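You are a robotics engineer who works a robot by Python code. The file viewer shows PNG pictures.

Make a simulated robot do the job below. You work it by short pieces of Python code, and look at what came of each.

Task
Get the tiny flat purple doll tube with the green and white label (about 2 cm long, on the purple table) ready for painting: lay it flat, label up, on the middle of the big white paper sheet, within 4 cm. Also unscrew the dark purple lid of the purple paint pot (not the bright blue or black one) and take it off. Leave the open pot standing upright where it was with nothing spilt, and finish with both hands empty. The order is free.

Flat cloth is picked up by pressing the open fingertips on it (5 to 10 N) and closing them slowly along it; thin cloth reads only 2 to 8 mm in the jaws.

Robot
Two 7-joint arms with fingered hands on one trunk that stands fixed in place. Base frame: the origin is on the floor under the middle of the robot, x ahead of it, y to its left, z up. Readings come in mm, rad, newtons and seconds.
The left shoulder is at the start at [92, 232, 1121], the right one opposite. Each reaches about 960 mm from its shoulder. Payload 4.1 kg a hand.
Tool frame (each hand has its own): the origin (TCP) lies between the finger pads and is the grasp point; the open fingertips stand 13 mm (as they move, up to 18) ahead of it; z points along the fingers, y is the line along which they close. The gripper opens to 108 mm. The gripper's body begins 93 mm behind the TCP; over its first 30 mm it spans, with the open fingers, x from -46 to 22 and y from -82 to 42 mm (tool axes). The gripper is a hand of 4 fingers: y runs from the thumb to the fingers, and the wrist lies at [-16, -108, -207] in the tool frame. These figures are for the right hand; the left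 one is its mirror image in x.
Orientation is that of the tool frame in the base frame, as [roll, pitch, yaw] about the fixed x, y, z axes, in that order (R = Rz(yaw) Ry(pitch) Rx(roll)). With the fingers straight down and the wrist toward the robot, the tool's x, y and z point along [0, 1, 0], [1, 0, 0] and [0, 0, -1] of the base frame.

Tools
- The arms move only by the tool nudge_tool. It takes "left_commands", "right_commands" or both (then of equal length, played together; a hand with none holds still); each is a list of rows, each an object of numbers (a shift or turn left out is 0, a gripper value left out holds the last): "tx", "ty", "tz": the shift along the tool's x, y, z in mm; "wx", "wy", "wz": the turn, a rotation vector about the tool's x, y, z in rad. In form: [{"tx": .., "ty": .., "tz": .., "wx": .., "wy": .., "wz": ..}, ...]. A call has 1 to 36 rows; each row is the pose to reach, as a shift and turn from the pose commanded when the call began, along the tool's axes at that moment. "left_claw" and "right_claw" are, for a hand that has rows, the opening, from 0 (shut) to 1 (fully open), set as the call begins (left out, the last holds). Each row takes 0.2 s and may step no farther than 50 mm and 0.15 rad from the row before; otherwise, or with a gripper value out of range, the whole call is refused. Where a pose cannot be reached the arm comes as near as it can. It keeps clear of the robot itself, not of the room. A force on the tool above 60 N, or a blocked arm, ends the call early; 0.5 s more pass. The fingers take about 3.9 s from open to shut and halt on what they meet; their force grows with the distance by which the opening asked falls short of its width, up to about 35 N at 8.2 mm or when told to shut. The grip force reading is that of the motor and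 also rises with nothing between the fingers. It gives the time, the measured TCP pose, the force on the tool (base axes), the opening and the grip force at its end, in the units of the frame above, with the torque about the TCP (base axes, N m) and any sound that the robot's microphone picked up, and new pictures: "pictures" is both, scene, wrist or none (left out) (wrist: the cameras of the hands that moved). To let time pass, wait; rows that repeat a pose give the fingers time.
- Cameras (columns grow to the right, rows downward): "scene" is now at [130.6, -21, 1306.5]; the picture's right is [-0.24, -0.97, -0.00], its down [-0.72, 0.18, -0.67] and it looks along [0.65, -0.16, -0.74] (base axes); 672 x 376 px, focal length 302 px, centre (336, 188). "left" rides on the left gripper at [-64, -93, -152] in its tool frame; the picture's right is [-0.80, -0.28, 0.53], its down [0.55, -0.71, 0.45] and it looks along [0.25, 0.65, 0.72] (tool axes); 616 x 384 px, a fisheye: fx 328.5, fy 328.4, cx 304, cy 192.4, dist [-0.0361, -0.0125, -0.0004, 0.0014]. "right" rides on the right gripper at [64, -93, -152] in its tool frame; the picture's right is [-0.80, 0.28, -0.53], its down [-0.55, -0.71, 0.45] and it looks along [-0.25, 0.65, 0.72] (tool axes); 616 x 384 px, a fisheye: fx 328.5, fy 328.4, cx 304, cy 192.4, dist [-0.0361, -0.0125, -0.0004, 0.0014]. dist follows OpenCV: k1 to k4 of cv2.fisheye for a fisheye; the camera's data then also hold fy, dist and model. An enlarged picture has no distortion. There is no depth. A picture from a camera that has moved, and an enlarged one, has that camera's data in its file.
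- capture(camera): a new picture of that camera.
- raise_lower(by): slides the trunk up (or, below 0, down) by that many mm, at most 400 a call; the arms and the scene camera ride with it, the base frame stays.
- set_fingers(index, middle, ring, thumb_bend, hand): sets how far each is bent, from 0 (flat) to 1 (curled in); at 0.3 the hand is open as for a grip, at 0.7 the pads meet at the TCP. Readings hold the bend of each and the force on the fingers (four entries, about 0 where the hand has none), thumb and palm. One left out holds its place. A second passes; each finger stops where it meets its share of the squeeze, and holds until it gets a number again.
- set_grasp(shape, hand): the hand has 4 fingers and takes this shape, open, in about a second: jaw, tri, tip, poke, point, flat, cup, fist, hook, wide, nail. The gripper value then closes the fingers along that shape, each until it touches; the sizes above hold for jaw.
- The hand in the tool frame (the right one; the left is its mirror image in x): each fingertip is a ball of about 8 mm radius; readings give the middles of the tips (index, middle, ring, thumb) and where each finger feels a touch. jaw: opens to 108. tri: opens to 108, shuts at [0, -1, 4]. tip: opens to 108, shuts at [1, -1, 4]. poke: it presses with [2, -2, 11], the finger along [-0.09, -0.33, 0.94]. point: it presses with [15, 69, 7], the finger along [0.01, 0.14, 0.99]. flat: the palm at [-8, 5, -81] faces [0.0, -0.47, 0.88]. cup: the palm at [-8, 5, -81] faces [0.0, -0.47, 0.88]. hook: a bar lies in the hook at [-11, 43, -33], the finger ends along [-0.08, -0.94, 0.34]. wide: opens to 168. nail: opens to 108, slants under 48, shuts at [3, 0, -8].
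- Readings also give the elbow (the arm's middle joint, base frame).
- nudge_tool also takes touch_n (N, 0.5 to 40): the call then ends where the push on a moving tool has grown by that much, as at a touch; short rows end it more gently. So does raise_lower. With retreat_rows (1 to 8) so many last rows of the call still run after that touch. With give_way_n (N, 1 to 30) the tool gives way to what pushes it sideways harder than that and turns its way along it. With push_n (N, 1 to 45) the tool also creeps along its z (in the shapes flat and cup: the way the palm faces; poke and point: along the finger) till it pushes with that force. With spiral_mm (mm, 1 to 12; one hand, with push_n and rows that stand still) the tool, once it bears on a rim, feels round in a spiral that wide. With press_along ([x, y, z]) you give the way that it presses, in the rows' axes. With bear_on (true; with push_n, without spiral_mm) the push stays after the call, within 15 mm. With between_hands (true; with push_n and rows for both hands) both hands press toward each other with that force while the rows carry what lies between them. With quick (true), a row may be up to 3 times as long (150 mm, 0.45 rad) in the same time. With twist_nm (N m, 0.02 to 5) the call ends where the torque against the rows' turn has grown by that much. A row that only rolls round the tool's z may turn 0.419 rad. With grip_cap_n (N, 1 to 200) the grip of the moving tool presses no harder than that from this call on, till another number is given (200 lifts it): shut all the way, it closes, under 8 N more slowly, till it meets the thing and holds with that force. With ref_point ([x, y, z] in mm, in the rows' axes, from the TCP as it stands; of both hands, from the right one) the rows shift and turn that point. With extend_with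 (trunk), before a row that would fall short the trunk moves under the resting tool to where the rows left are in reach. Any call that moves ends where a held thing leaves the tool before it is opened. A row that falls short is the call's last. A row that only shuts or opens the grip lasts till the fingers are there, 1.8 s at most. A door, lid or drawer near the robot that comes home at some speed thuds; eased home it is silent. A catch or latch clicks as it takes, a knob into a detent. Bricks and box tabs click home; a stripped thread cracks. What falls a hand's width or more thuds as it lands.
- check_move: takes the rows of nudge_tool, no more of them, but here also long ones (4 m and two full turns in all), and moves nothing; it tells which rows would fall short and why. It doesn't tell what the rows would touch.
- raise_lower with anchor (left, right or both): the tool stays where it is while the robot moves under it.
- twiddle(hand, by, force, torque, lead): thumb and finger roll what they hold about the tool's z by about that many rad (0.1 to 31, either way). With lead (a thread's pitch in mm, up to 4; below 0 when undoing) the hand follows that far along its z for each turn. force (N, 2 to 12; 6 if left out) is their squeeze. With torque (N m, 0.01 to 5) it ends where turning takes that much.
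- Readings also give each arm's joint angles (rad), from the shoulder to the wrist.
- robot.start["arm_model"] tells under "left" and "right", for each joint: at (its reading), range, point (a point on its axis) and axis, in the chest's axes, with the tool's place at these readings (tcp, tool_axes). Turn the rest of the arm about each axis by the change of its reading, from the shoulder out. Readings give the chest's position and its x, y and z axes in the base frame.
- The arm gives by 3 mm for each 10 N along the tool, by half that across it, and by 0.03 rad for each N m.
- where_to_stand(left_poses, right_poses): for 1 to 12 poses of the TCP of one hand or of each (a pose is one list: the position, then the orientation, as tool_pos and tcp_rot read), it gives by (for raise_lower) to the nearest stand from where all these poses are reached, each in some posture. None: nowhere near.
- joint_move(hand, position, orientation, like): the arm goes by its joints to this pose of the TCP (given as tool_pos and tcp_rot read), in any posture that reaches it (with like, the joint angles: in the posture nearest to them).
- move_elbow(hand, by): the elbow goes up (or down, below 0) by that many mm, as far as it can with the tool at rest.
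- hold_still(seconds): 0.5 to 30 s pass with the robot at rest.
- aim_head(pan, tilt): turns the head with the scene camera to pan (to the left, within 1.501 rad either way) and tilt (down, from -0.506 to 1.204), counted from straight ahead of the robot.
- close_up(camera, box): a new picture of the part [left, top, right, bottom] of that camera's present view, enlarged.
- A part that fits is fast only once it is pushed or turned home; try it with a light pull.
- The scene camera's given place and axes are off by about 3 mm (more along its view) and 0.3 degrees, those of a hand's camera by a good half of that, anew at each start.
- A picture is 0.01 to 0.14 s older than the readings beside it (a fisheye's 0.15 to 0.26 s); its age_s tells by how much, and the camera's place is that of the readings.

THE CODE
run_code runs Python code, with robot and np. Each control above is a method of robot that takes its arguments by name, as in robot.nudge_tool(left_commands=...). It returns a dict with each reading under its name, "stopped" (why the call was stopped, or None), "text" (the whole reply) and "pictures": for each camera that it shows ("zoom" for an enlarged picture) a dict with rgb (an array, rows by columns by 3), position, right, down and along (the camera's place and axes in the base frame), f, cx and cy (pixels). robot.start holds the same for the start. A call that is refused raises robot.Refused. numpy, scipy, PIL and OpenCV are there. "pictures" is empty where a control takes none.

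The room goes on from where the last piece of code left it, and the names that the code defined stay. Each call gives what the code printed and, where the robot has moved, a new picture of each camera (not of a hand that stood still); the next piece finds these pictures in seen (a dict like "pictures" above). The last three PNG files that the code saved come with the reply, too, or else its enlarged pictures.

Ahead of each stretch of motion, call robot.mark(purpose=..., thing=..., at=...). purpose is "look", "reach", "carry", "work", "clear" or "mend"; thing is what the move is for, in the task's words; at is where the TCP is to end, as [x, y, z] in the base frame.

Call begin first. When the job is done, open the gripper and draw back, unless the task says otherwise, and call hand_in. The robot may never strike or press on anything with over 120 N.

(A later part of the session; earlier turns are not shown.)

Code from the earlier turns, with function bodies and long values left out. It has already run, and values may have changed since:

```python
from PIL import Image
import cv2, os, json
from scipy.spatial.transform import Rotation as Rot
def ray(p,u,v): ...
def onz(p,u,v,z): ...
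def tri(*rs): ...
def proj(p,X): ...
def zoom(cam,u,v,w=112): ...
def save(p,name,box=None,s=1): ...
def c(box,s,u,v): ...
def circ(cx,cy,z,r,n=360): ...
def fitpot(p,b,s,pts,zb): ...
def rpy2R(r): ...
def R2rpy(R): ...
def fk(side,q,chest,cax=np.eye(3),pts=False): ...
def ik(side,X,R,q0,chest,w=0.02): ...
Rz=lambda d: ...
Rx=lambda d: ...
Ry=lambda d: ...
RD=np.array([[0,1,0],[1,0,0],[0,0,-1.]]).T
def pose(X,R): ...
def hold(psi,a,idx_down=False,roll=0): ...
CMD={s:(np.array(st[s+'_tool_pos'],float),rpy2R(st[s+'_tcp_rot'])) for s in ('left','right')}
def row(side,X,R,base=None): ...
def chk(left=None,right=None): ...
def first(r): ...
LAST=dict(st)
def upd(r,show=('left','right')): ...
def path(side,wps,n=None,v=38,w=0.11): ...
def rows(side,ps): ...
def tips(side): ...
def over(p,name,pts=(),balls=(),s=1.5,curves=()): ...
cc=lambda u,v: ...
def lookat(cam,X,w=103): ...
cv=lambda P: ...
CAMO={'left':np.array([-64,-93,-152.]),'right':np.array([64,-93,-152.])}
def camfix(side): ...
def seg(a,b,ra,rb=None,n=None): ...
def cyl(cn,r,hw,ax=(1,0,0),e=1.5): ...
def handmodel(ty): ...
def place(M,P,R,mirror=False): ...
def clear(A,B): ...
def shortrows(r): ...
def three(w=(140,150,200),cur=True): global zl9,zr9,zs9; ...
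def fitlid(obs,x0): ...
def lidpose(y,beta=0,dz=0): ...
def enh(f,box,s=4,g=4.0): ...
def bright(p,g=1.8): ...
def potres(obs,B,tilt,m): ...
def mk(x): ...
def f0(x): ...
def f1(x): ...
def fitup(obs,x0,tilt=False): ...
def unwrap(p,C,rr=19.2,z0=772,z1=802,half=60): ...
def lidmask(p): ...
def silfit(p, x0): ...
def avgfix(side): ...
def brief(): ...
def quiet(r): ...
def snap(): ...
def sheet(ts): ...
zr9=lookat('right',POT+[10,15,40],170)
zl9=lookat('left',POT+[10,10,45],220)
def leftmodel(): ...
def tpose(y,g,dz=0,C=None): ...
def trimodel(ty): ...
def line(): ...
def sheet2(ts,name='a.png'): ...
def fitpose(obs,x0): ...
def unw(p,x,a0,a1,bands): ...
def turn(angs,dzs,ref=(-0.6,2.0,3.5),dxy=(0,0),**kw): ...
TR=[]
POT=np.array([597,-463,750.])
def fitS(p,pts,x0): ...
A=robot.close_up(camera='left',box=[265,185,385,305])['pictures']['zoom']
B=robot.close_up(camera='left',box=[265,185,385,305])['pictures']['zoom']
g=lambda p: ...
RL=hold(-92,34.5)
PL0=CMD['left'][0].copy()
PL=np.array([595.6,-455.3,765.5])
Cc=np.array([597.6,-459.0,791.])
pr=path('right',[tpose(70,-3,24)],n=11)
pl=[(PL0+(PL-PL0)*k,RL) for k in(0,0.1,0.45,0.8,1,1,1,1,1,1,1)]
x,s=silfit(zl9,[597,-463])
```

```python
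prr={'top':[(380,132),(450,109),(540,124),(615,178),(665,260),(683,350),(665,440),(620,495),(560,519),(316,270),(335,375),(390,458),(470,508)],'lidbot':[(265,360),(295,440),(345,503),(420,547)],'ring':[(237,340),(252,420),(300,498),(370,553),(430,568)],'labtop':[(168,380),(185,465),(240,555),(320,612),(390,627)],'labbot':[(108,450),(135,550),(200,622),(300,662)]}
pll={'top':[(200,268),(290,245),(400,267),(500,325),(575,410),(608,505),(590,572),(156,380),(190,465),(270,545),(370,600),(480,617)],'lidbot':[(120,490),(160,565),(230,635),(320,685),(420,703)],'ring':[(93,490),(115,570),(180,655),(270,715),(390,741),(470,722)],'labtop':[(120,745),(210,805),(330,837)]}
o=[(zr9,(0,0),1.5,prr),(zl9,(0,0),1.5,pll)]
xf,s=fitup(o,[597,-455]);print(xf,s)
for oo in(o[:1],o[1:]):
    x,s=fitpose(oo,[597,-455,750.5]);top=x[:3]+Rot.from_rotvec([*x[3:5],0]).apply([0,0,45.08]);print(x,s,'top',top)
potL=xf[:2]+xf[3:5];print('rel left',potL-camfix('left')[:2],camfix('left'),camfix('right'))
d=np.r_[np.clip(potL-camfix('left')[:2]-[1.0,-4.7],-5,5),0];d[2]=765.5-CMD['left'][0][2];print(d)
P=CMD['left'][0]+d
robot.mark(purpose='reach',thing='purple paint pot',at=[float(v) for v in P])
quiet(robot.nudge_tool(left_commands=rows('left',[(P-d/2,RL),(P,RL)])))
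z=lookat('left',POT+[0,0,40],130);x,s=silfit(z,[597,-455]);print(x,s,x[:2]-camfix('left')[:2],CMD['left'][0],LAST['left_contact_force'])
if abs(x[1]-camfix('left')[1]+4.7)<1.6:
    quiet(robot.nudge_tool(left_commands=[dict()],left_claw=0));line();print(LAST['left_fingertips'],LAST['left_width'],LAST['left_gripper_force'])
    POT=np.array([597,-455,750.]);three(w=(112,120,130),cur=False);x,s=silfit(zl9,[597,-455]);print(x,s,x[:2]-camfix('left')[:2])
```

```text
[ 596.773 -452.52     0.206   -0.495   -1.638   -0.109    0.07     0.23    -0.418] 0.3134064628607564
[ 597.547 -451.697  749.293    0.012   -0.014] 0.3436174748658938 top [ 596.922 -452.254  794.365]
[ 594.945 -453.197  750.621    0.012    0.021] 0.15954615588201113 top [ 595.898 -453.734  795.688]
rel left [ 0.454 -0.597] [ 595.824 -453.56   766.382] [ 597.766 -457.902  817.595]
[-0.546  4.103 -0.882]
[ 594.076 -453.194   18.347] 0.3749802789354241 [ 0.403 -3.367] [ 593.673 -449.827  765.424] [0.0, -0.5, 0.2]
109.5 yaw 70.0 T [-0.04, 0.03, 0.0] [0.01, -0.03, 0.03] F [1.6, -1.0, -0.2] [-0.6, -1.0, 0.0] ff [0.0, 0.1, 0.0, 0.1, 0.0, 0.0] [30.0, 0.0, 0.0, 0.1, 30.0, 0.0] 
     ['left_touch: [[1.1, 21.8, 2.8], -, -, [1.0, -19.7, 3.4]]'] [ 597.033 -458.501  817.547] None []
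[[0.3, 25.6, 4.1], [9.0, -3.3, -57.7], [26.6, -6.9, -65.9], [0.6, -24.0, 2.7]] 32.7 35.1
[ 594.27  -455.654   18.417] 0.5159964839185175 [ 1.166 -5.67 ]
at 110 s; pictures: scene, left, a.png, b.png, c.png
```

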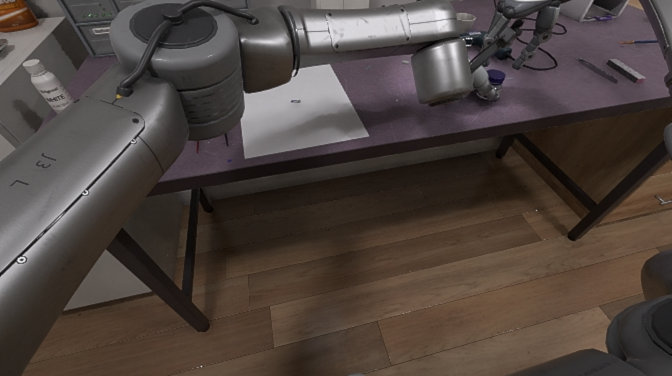

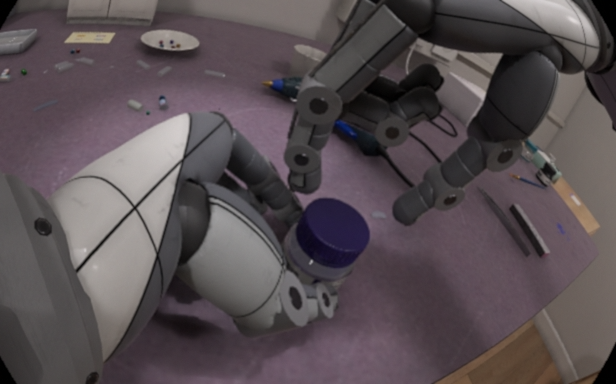

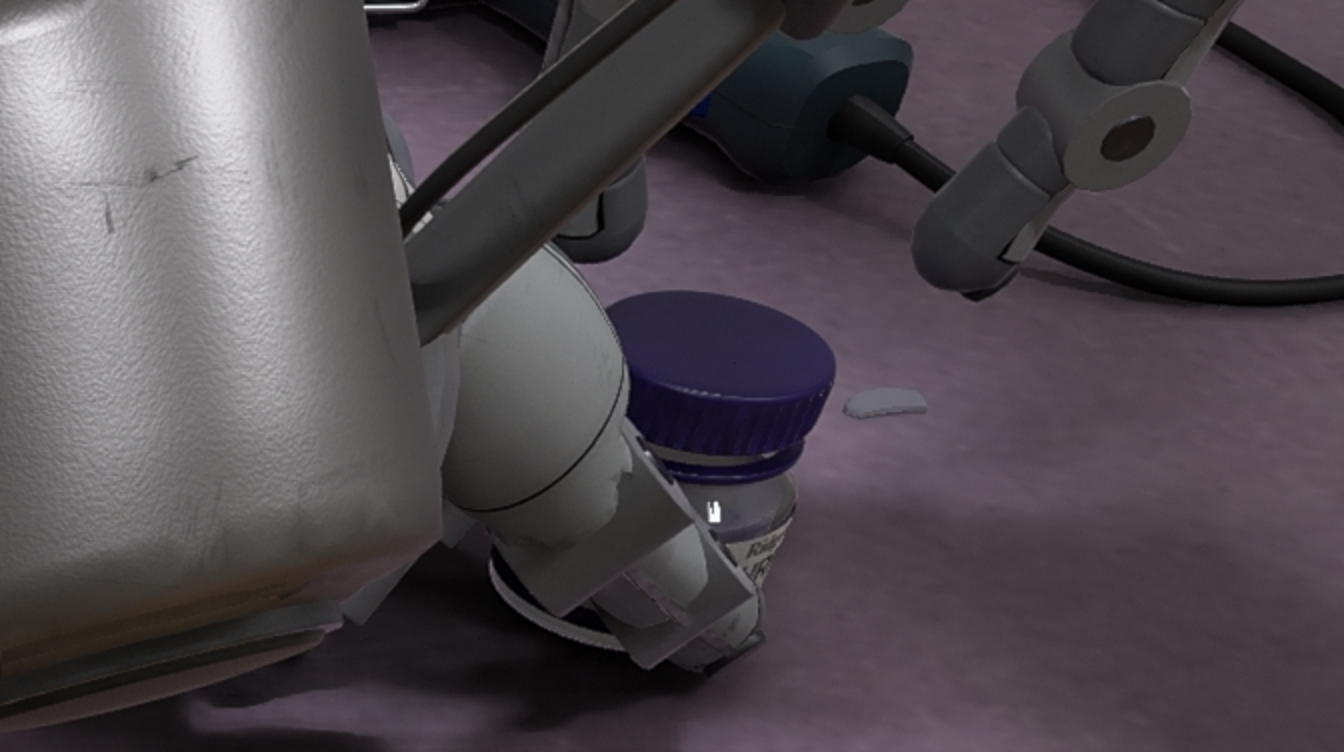

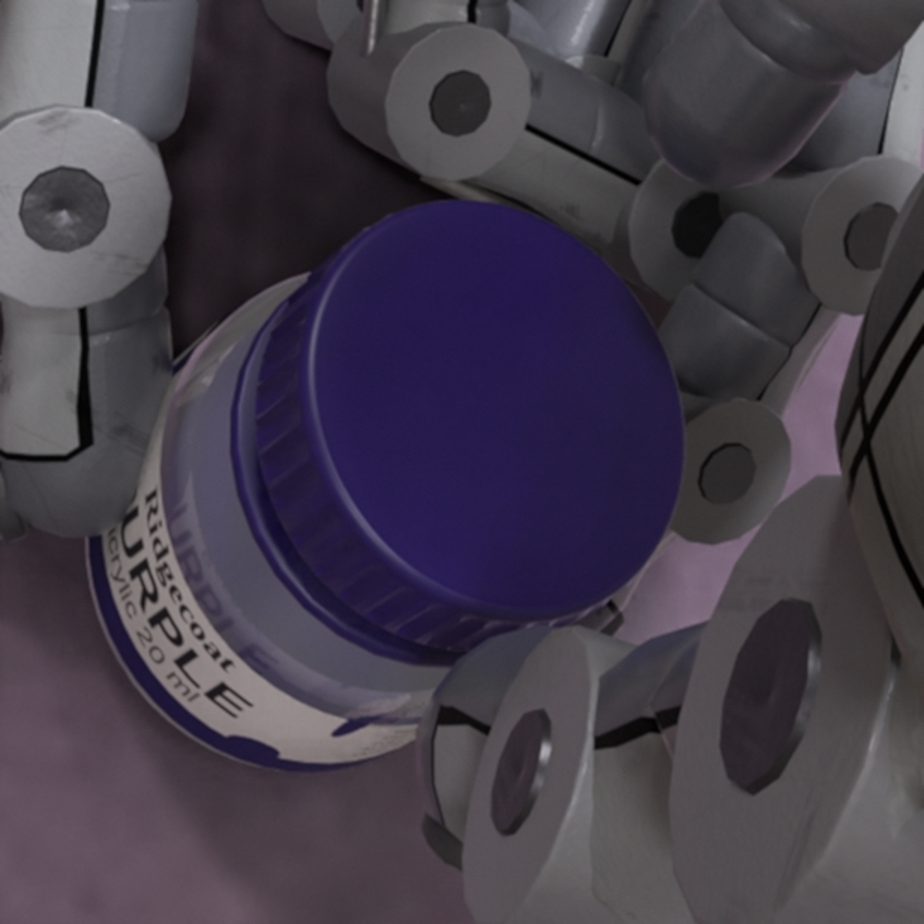

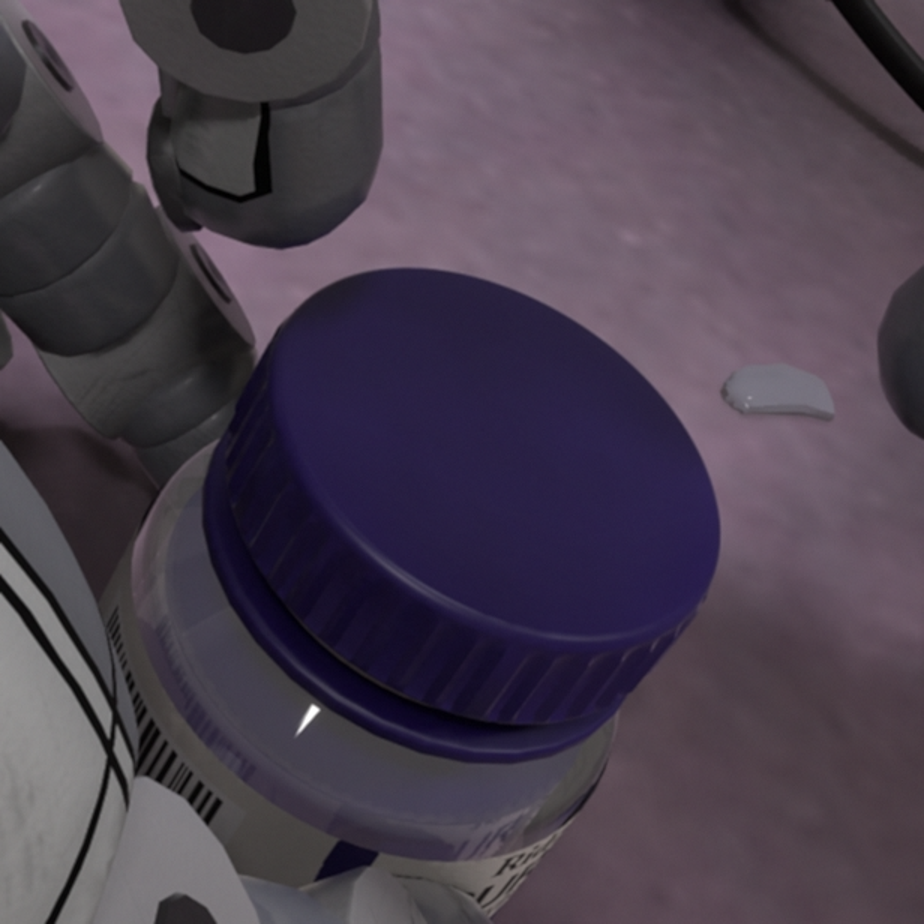

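```python
prr={'top':[(385,217),(460,199),(550,217),(620,272),(667,355),(685,445),(665,535),(620,588),(560,613),(309,360),(328,465),(385,548),(470,601)],'lidbot':[(260,460),(290,540),(340,598),(420,646)],'ring':[(231,430),(248,520),(295,597),(370,654),(430,667)],'labtop':[(160,470),(180,565),(240,657),(320,708),(390,722)],'labbot':[(104,550),(135,650),(200,722),(320,763)]}
pll={'top':[(310,295),(400,267),(510,288),(610,346),(685,430),(720,535),(700,598),(272,400),(303,485),(385,567),(480,619),(590,638)],'lidbot':[(232,510),(272,585),(340,652),(430,704),(530,725)],'ring':[(202,510),(222,590),(290,678),(380,736),(500,763),(580,745)],'labtop':[(230,770),(320,828),(450,862)]}
o=[(zr9,(0,0),1.5,prr),(zl9,(0,0),1.5,pll)]
xf,s=fitup(o,[597,-455]);print(xf,s)
for oo in(o[:1],o[1:]):
    x,s=fitpose(oo,[597,-455,750.5]);top=x[:3]+Rot.from_rotvec([*x[3:5],0]).apply([0,0,45.08]);print(x,s,'top',top)
print(fitlid([(zr9,prr['top']),(zl9,pll['top'])],[595,-455,795,18.6]))
print(LAST['right_fingertips'],camfix('right'),CMD['right'][0])
```

```text
[ 596.311 -452.743    0.465   -2.486   -2.066   -0.197    0.35     0.29    -0.245] 0.3613083104607636
[ 597.678 -452.149  750.018    0.009   -0.027] 0.38900102562630007 top [ 596.479 -452.541  795.08 ]
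[ 592.233 -453.749  751.099    0.007    0.02 ] 0.1775149320929528 top [ 593.148 -454.071  796.169]
(array([ 594.404, -453.233,  796.62 ,   18.46 ]), np.float64(1.0664494994592926))
[[-0.3, 28.9, 4.0], [-8.6, -4.1, -51.1], [-27.2, -8.3, -59.9], [-2.0, -29.5, 2.5]] [ 597.666 -457.602  817.595] [ 597.666 -457.602  817.595]
at 110 s; pictures: none, as the robot has not moved
```

```python
Cc=np.array([595.6,-453.0,791.5])
def tp(y,g,dz=0,C=None):
    R=Rz(y)@RD@Rx(g);return (Cc if C is None else C)+[0,0,dz]-R@np.array([-0.8,0.3,3.3]),R
ps=[tp(70,-3,d) for d in(19,14,9,5,2,0)]
robot.mark(purpose='reach',thing='dark purple lid of the purple paint pot',at=[float(v) for v in ps[-1][0]])
quiet(robot.nudge_tool(right_commands=rows('right',ps),touch_n=5));line();print(ps[-1][0],tips('right'))
three(w=(112,120,130),cur=False)
```

```text
111.3 yaw 70.0 T [0.0, 0.01, 0.02] [0.02, 0.0, 0.0] F [-0.1, 0.1, 1.3] [0.2, 1.4, -0.5] ff [0.0, 0.1, 0.1, 0.1, 0.0, 0.0] [29.7, 0.0, 0.0, 0.0, 29.6, 0.0] 
     ['left_touch: [[0.3, 22.4, 3.2], -, -, [0.8, -19.1, 2.4]]'] [ 592.183 -453.801  794.147] None []
[ 594.687 -453.17   794.78 ] [[ 602.121 -427.176  792.313]
 [ 597.471 -463.801  845.519]
 [ 613.329 -474.547  854.128]
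 [ 583.778 -482.64   790.571]]
at 111 s; pictures: scene, right, a.png, b.png, c.png
```

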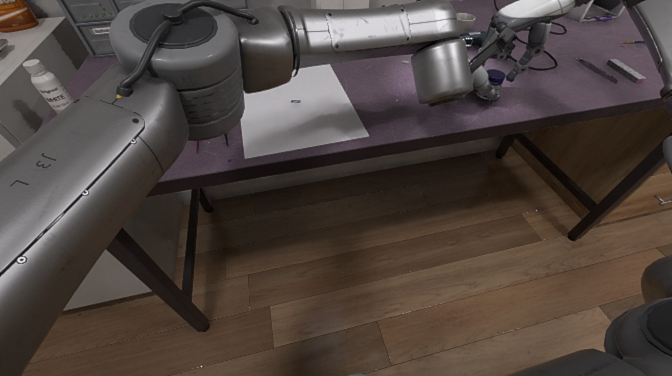

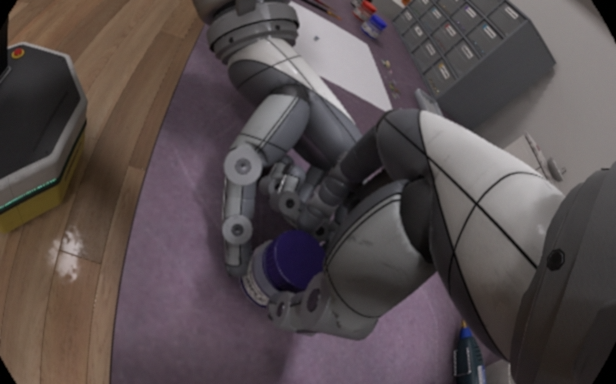

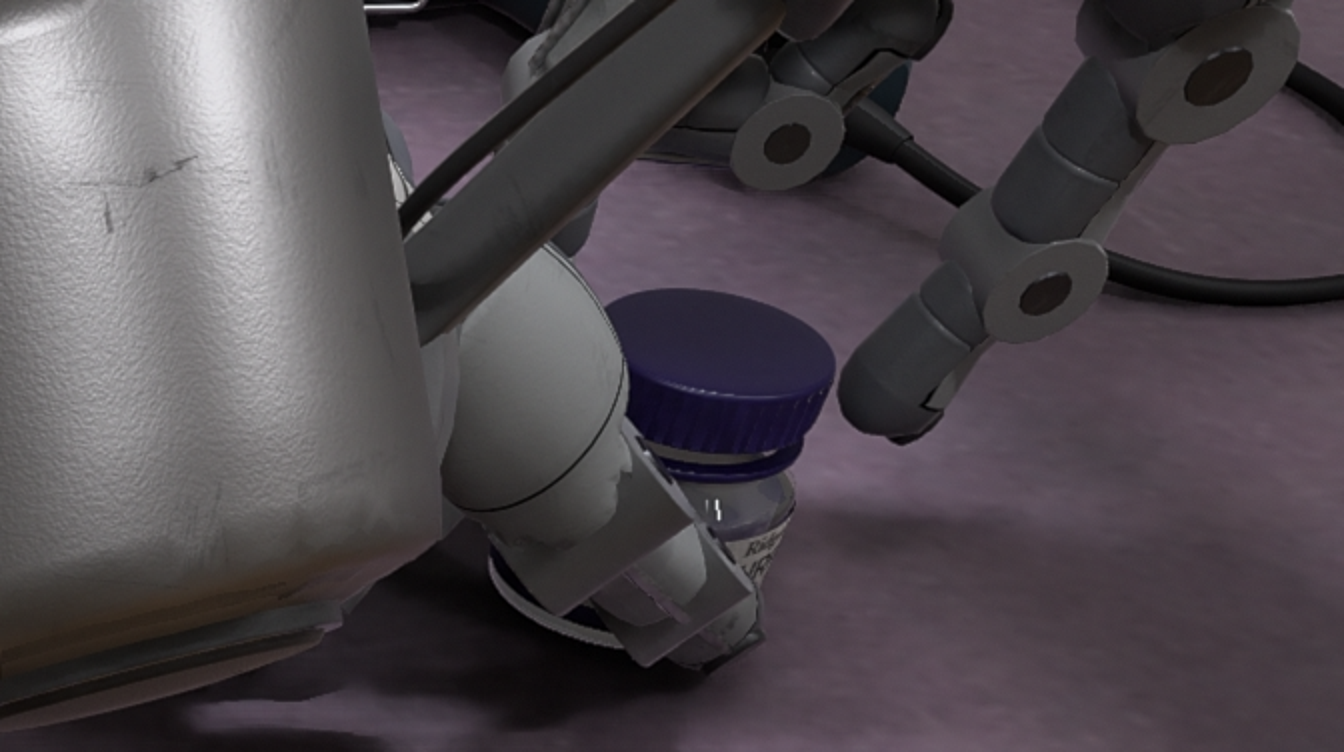

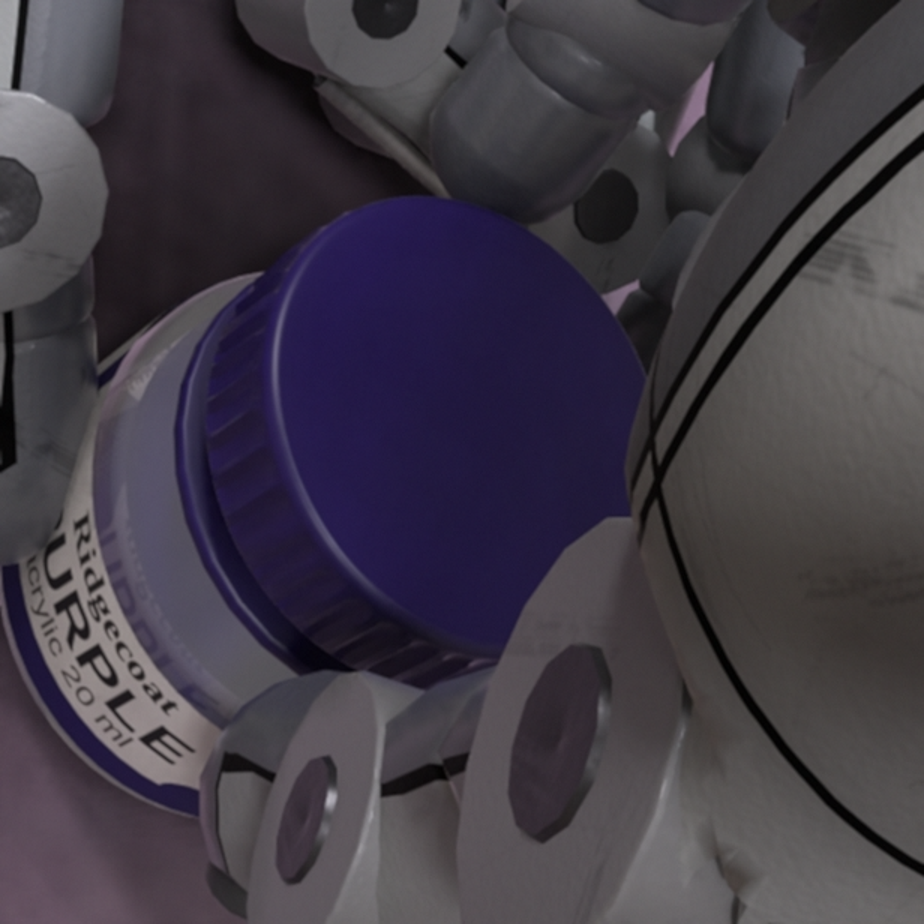

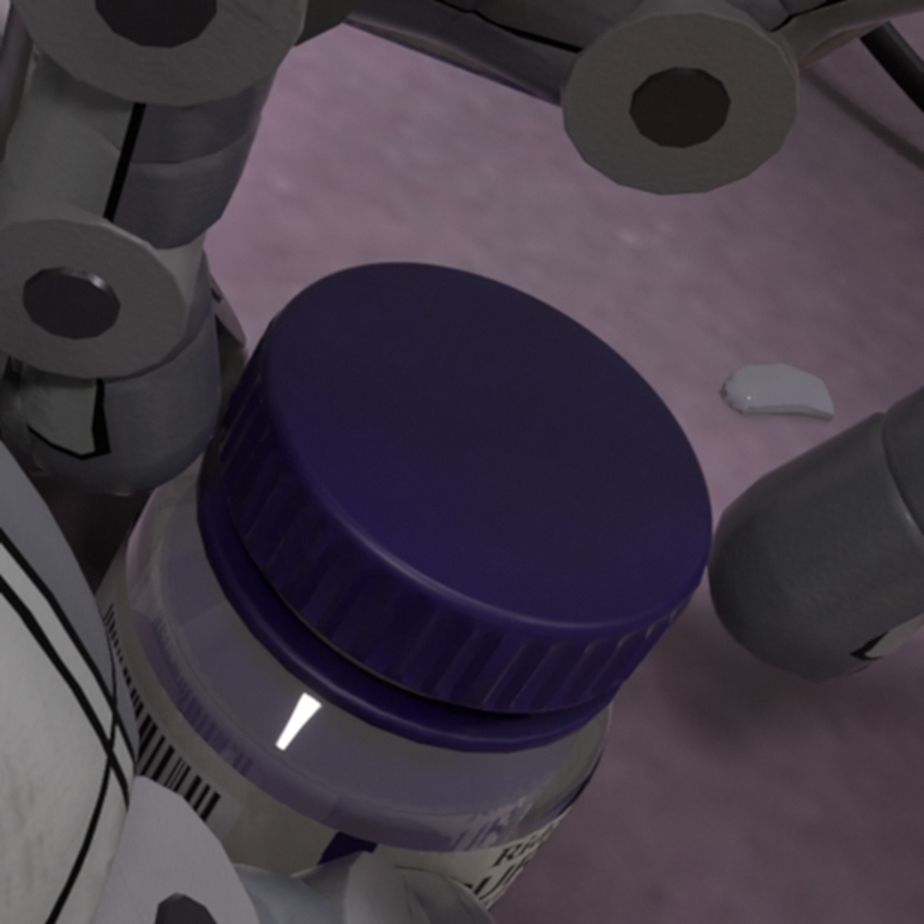

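```python
prr={'top':[(340,218),(410,195),(490,212),(560,258),(615,322),(640,368),(274,380),(298,490),(360,588),(450,646)],'lidbot':[(207,450),(228,530),(275,610),(335,662)],'ring':[(175,440),(190,530),(240,620),(295,672)],'labtop':[(93,480),(110,570),(160,665),(215,724)],'labbot':[(20,580),(50,680),(110,755),(155,781)]}
x,s=fitpose([(zr9,(0,0),1.5,prr)],[597,-455,750.5]);mid=x[:3]+Rot.from_rotvec([*x[3:5],0]).apply([0,0,41]);R=CMD['right'][1]
rel=R.T@(mid-camfix('right'));print(x,s,mid,'lid mid in tool',rel)
# cross-check from the left camera: tips and lid in one picture
over(zl9,'a.png',balls=[camfix('right')+R@np.array(LAST['right_fingertips'][i]) for i in(0,3)],curves=[circ(mid[0],mid[1],mid[2]+4.1,18.6)])
```

```text
[ 596.359 -451.165  746.904    0.034   -0.001] 0.38560571777739927 [ 596.312 -452.569  787.88 ] lid mid in tool [-3.382  1.587  5.822]
at 111 s; pictures: a.png
```

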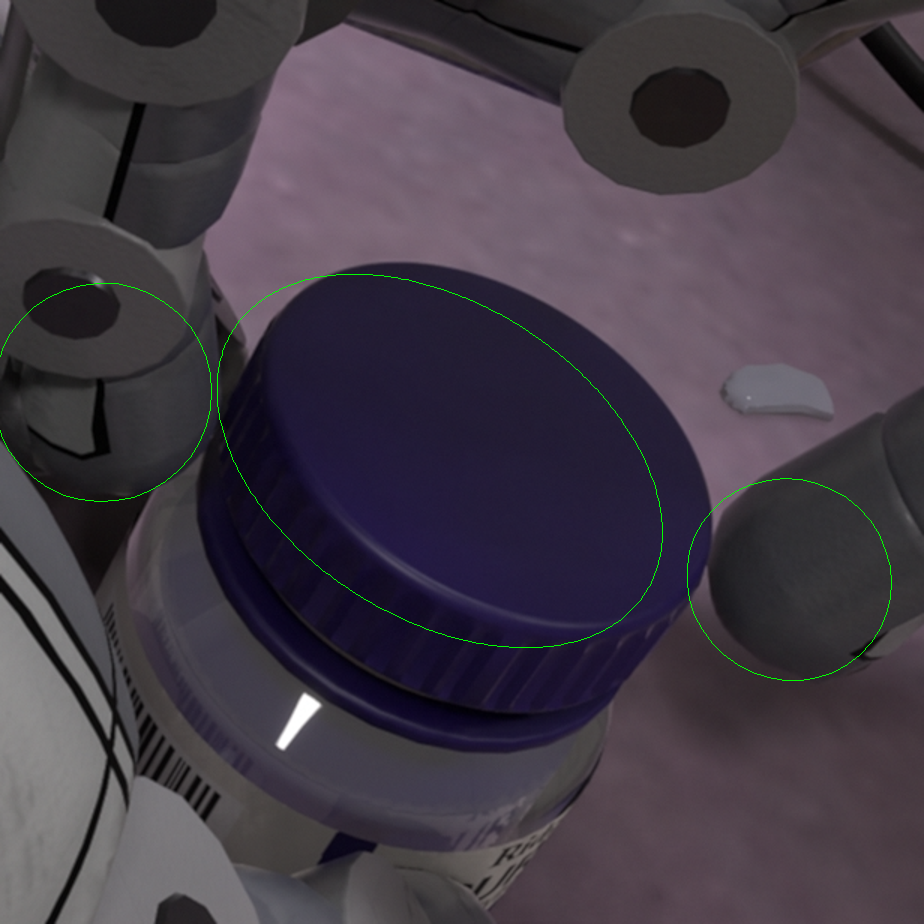

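```python
robot.mark(purpose='work',thing='dark purple lid of the purple paint pot',at=[float(v) for v in CMD['right'][0]])
quiet(robot.nudge_tool(right_commands=[dict()],right_claw=0));line();snap()
def fi(s='right'): print('   ',s,'bend',LAST[s+'_bend'],'tips',LAST[s+'_fingertips'],'w',LAST[s+'_width'],'grip',LAST[s+'_gripper_force'])
fi()
if LAST['right_finger forces'][0]>20:
    quiet(robot.set_fingers(hand='right',middle=0.8));line();fi();snap()
sheet2(TR[-2:])
```

```text
112.6 yaw 69.9 T [0.0, 0.0, -0.05] [0.0, 0.01, 0.04] F [-0.5, 0.7, -0.4] [0.5, 1.0, 0.7] ff [28.5, 0.0, 0.0, 0.0, 28.9, 0.0] [29.7, 0.0, 0.1, 0.0, 29.0, 0.0] 
     ['left_touch: [[-0.3, 22.5, 2.5], -, -, [1.5, -18.7, 3.4]]', 'right_touch: [[0.3, 19.0, 3.9], -, -, [-2.4, -16.7, 1.4]]'] [ 592.956 -453.246  793.647] None []
    right bend [0.59, 0.96, 0.98, 0.58] tips [[1.0, 23.1, 3.7], [-8.5, -3.2, -57.0], [-26.8, -7.9, -65.6], [-1.1, -21.4, 2.8]] w 28.5 grip 34.3
113.9 yaw 70.0 T [-0.04, 0.02, -0.03] [0.0, 0.03, 0.02] F [-1.4, -0.7, -0.5] [1.7, 0.5, 0.4] ff [28.7, 0.0, 0.0, 0.0, 29.9, 0.0] [29.9, 0.1, 0.0, 0.0, 28.6, 0.0] 
     ['left_touch: [[0.2, 23.2, 2.6], -, -, [1.7, -18.4, 3.3]]', 'right_touch: [[-0.1, 20.4, 3.1], -, -, [-1.3, -16.8, 2.2]]'] [ 592.745 -453.317  793.747] None []
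    right bend [0.58, 0.89, 1.0, 0.58] tips [[-0.2, 24.2, 4.9], [-10.9, -11.8, -41.2], [-27.6, -6.9, -68.0], [-1.1, -21.4, 2.8]] w 30.3 grip 29.2
at 114 s; pictures: scene, right, a.png
```

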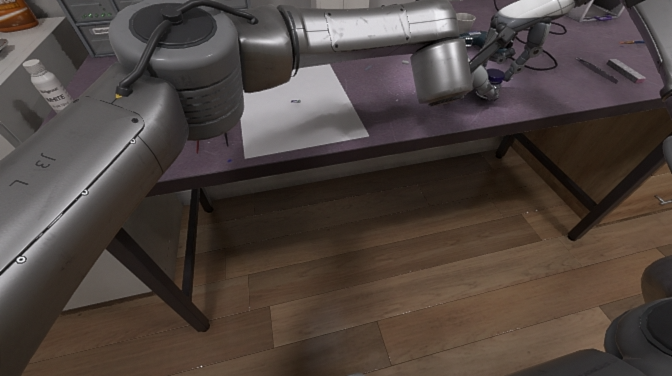

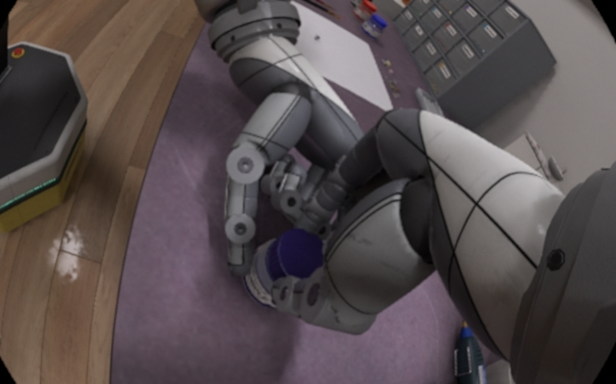

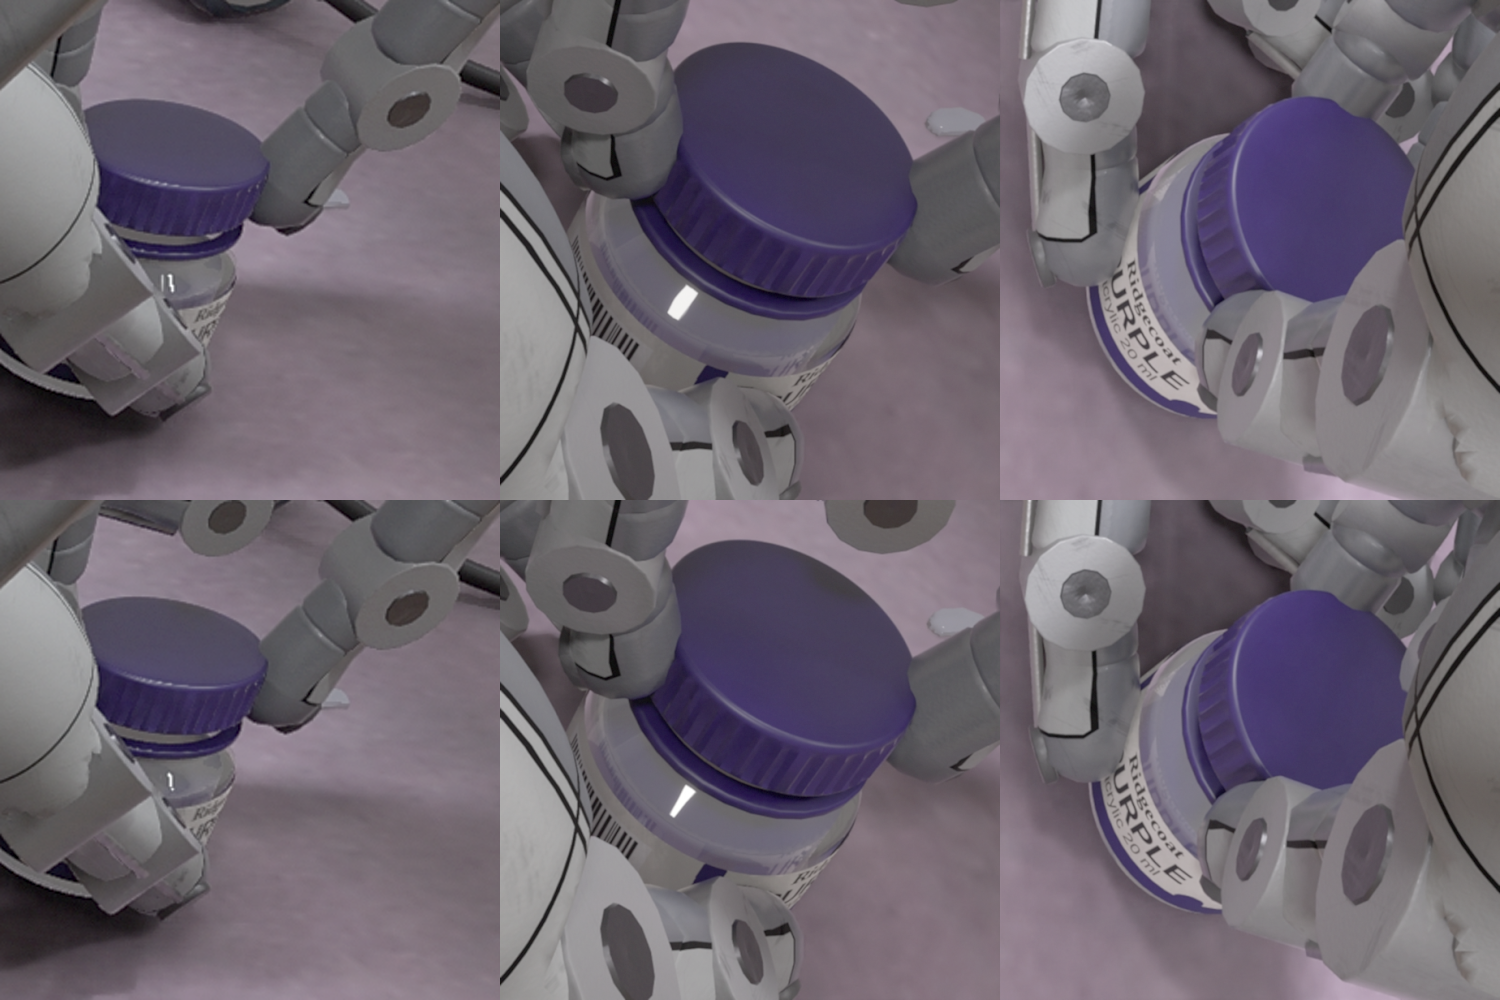

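```python
quiet(robot.set_fingers(hand='right',middle=0.75));line();fi();snap()
three(w=(140,150,200),cur=False)
```

```text
115.2 yaw 70.0 T [-0.06, 0.02, 0.0] [0.0, 0.01, 0.01] F [-0.3, -1.7, -0.3] [1.9, 2.2, 1.2] ff [28.1, 0.0, 0.1, 0.0, 29.8, 0.0] [29.8, 0.0, 0.0, 0.0, 28.5, 0.0] 
     ['left_touch: [[-0.1, 23.4, 2.7], -, -, [0.8, -17.9, 3.1]]', 'right_touch: [[0.7, 20.1, 3.0], -, -, [-1.5, -16.1, 2.0]]'] [ 592.745 -453.367  793.747] None []
    right bend [0.58, 0.81, 1.0, 0.58] tips [[0.6, 23.8, 4.2], [-10.8, -10.4, -22.0], [-27.6, -6.9, -68.0], [-1.8, -21.2, 1.6]] w 30.3 grip 29.0
at 115 s; pictures: scene, a.png, b.png, c.png
```

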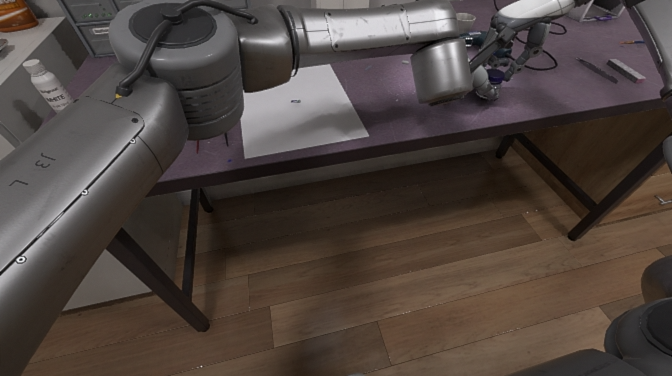

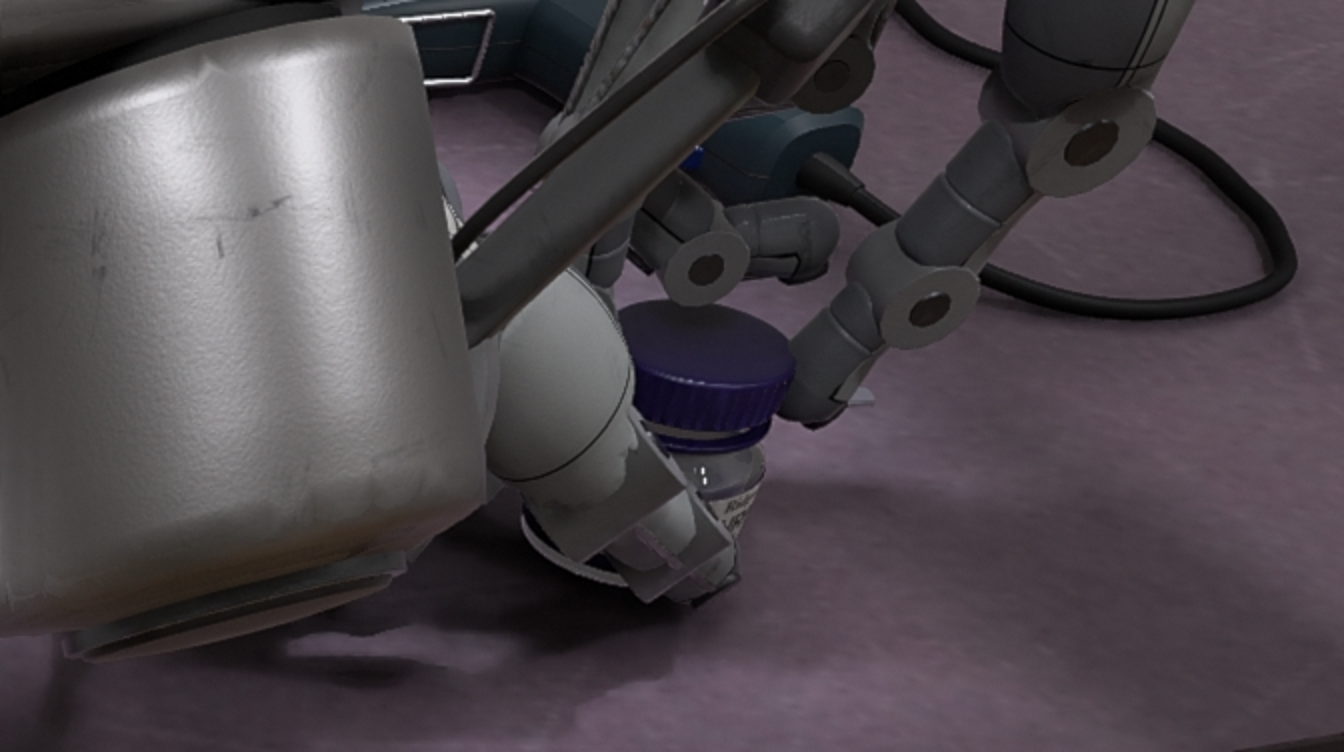

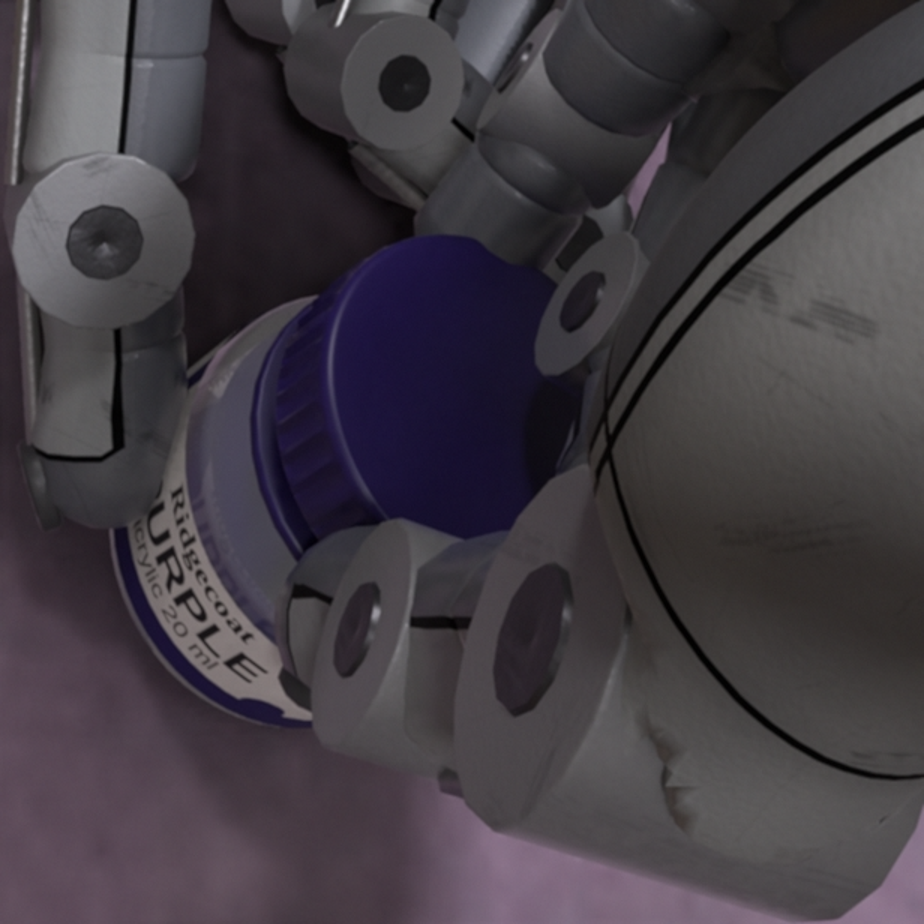

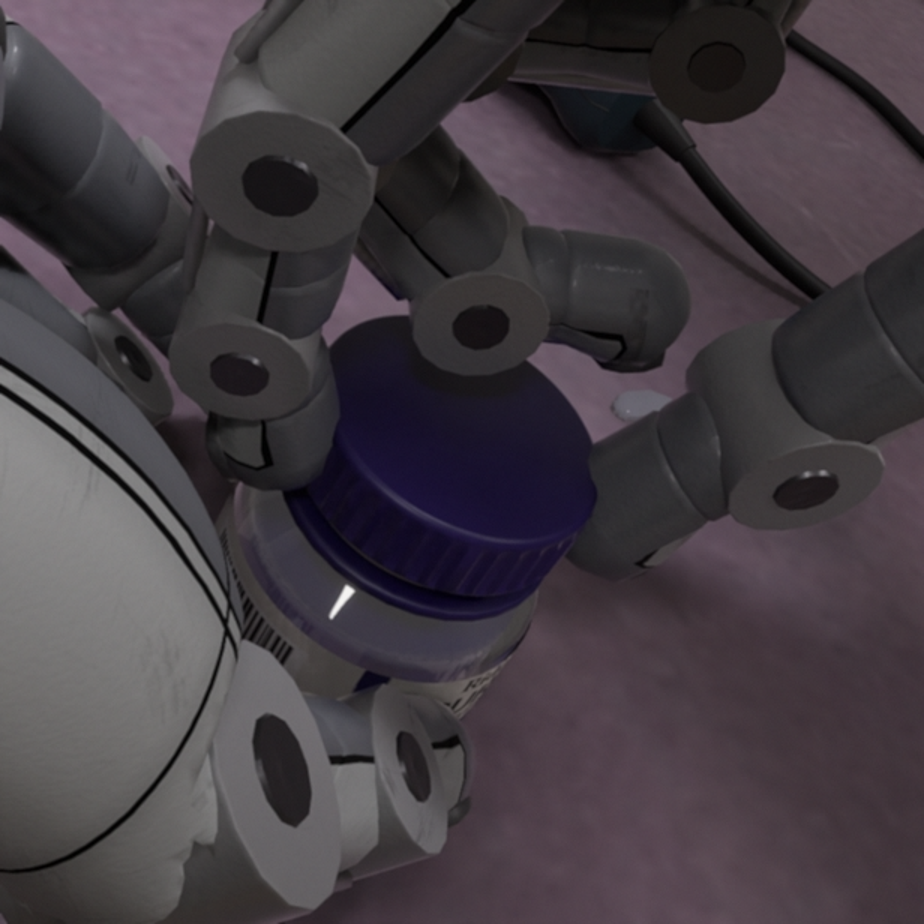

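```python
quiet(robot.set_fingers(hand='right',middle=0.72));line();fi();snap()
sheet2(TR[-2:])
```

```text
116.6 yaw 69.9 T [-0.14, -0.08, -0.14] [0.0, 0.08, 0.06] F [1.2, -3.7, -0.6] [-0.7, 3.3, 0.8] ff [28.6, 11.5, 0.0, 0.0, 28.0, 0.1] [29.1, 0.0, 0.1, 0.0, 29.8, 0.1] 
     ['left_touch: [[-0.3, 21.9, 3.3], -, -, [1.6, -17.7, 2.6]]', 'right_touch: [[0.5, 19.7, 3.4], [-10.9, -4.7, -0.7], -, [-1.4, -15.7, 1.9]]'] [ 594.061 -454.107  794.729] None []
    right bend [0.58, 0.76, 1.0, 0.58] tips [[2.0, 24.0, 4.1], [-11.3, -5.0, -7.8], [-27.6, -6.9, -68.0], [-1.8, -21.2, 1.6]] w 30.4 grip 34.1
at 117 s; pictures: scene, a.png
```

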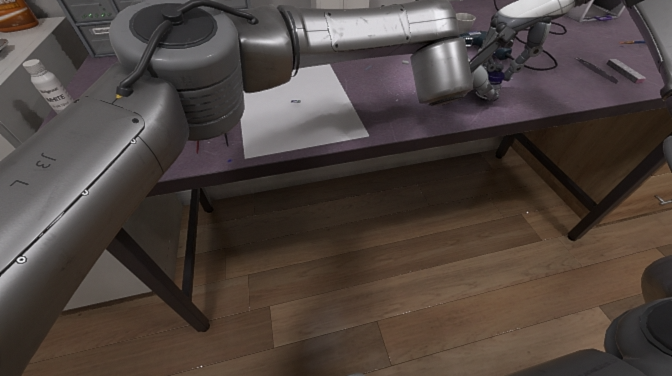

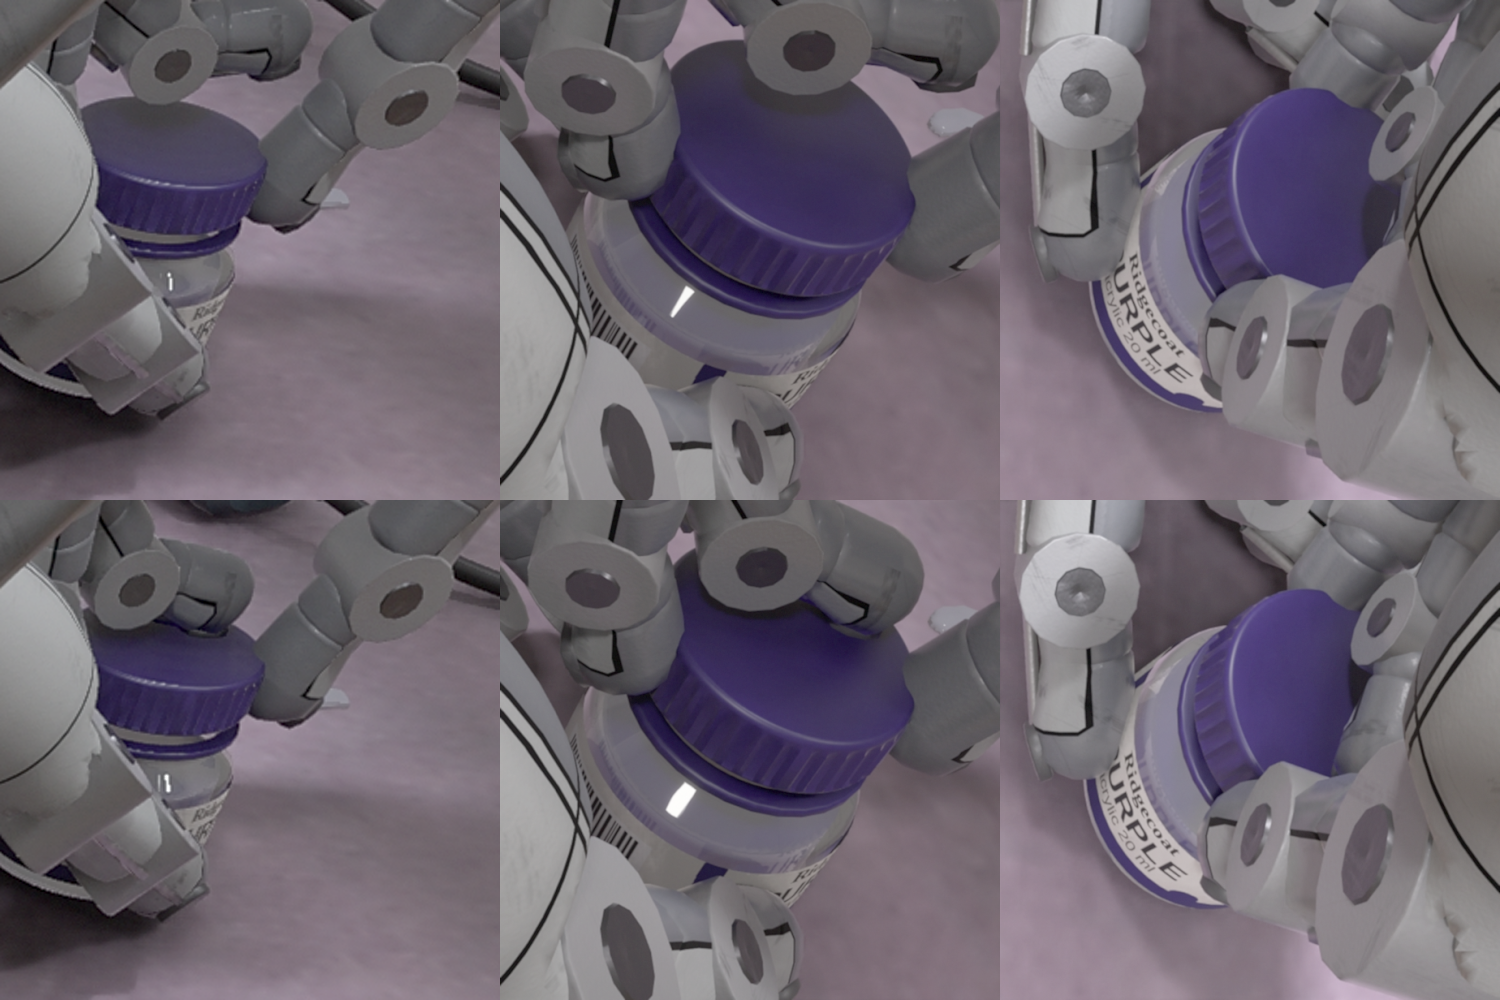

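```python
R=CMD['right'][1];dn=[float(v) for v in R.T@np.array([0,0,-1.])]
quiet(robot.nudge_tool(right_commands=[dict()]*3,push_n=28,press_along=dn));line();fi();snap();print(LAST['text'][:300]);print(CMD['left'][0])
sheet2(TR[-2:])
```

```text
117.7 yaw 70.0 T [-0.13, -0.11, 0.03] [0.02, -0.03, 0.02] F [-3.0, -0.8, 22.6] [3.2, 2.7, 0.4] ff [29.4, 18.8, 0.0, 0.0, 30.5, 0.0] [29.7, 0.1, 0.0, 0.0, 27.8, 0.1] 
     ['left_touch: [[-0.1, 23.0, 3.0], -, -, [1.1, -17.6, 3.7]]', 'right_touch: [[-0.3, 20.4, 3.2], [-8.1, -2.7, -2.8], -, [-1.6, -15.3, 1.7]]'] [ 592.364 -453.894  792.706] None []
    right bend [0.58, 0.77, 1.0, 0.58] tips [[0.4, 24.6, 3.8], [-11.0, -4.8, -9.9], [-27.6, -6.9, -68.0], [-1.8, -21.2, 1.6]] w 29.9 grip 39.5
t: 117.7
left_tool_pos: [593.6, -450.2, 763.2]
left_tcp_rot: [3.14, 0.966, 1.534]
left_contact_force: [3.2, 2.7, 0.4]
left_mean force: [1.79, 2.01, 0.05]
left_torque: [0.02, -0.03, 0.02]
left_width: 34.0
left_gripper_force: 35.0
left_shape: tip
left_bend: [0.56, 1.0, 1.0, 0.57]
left_finger forces: [
[ 593.761 -449.898  763.905]
at 118 s; pictures: scene, a.png
```

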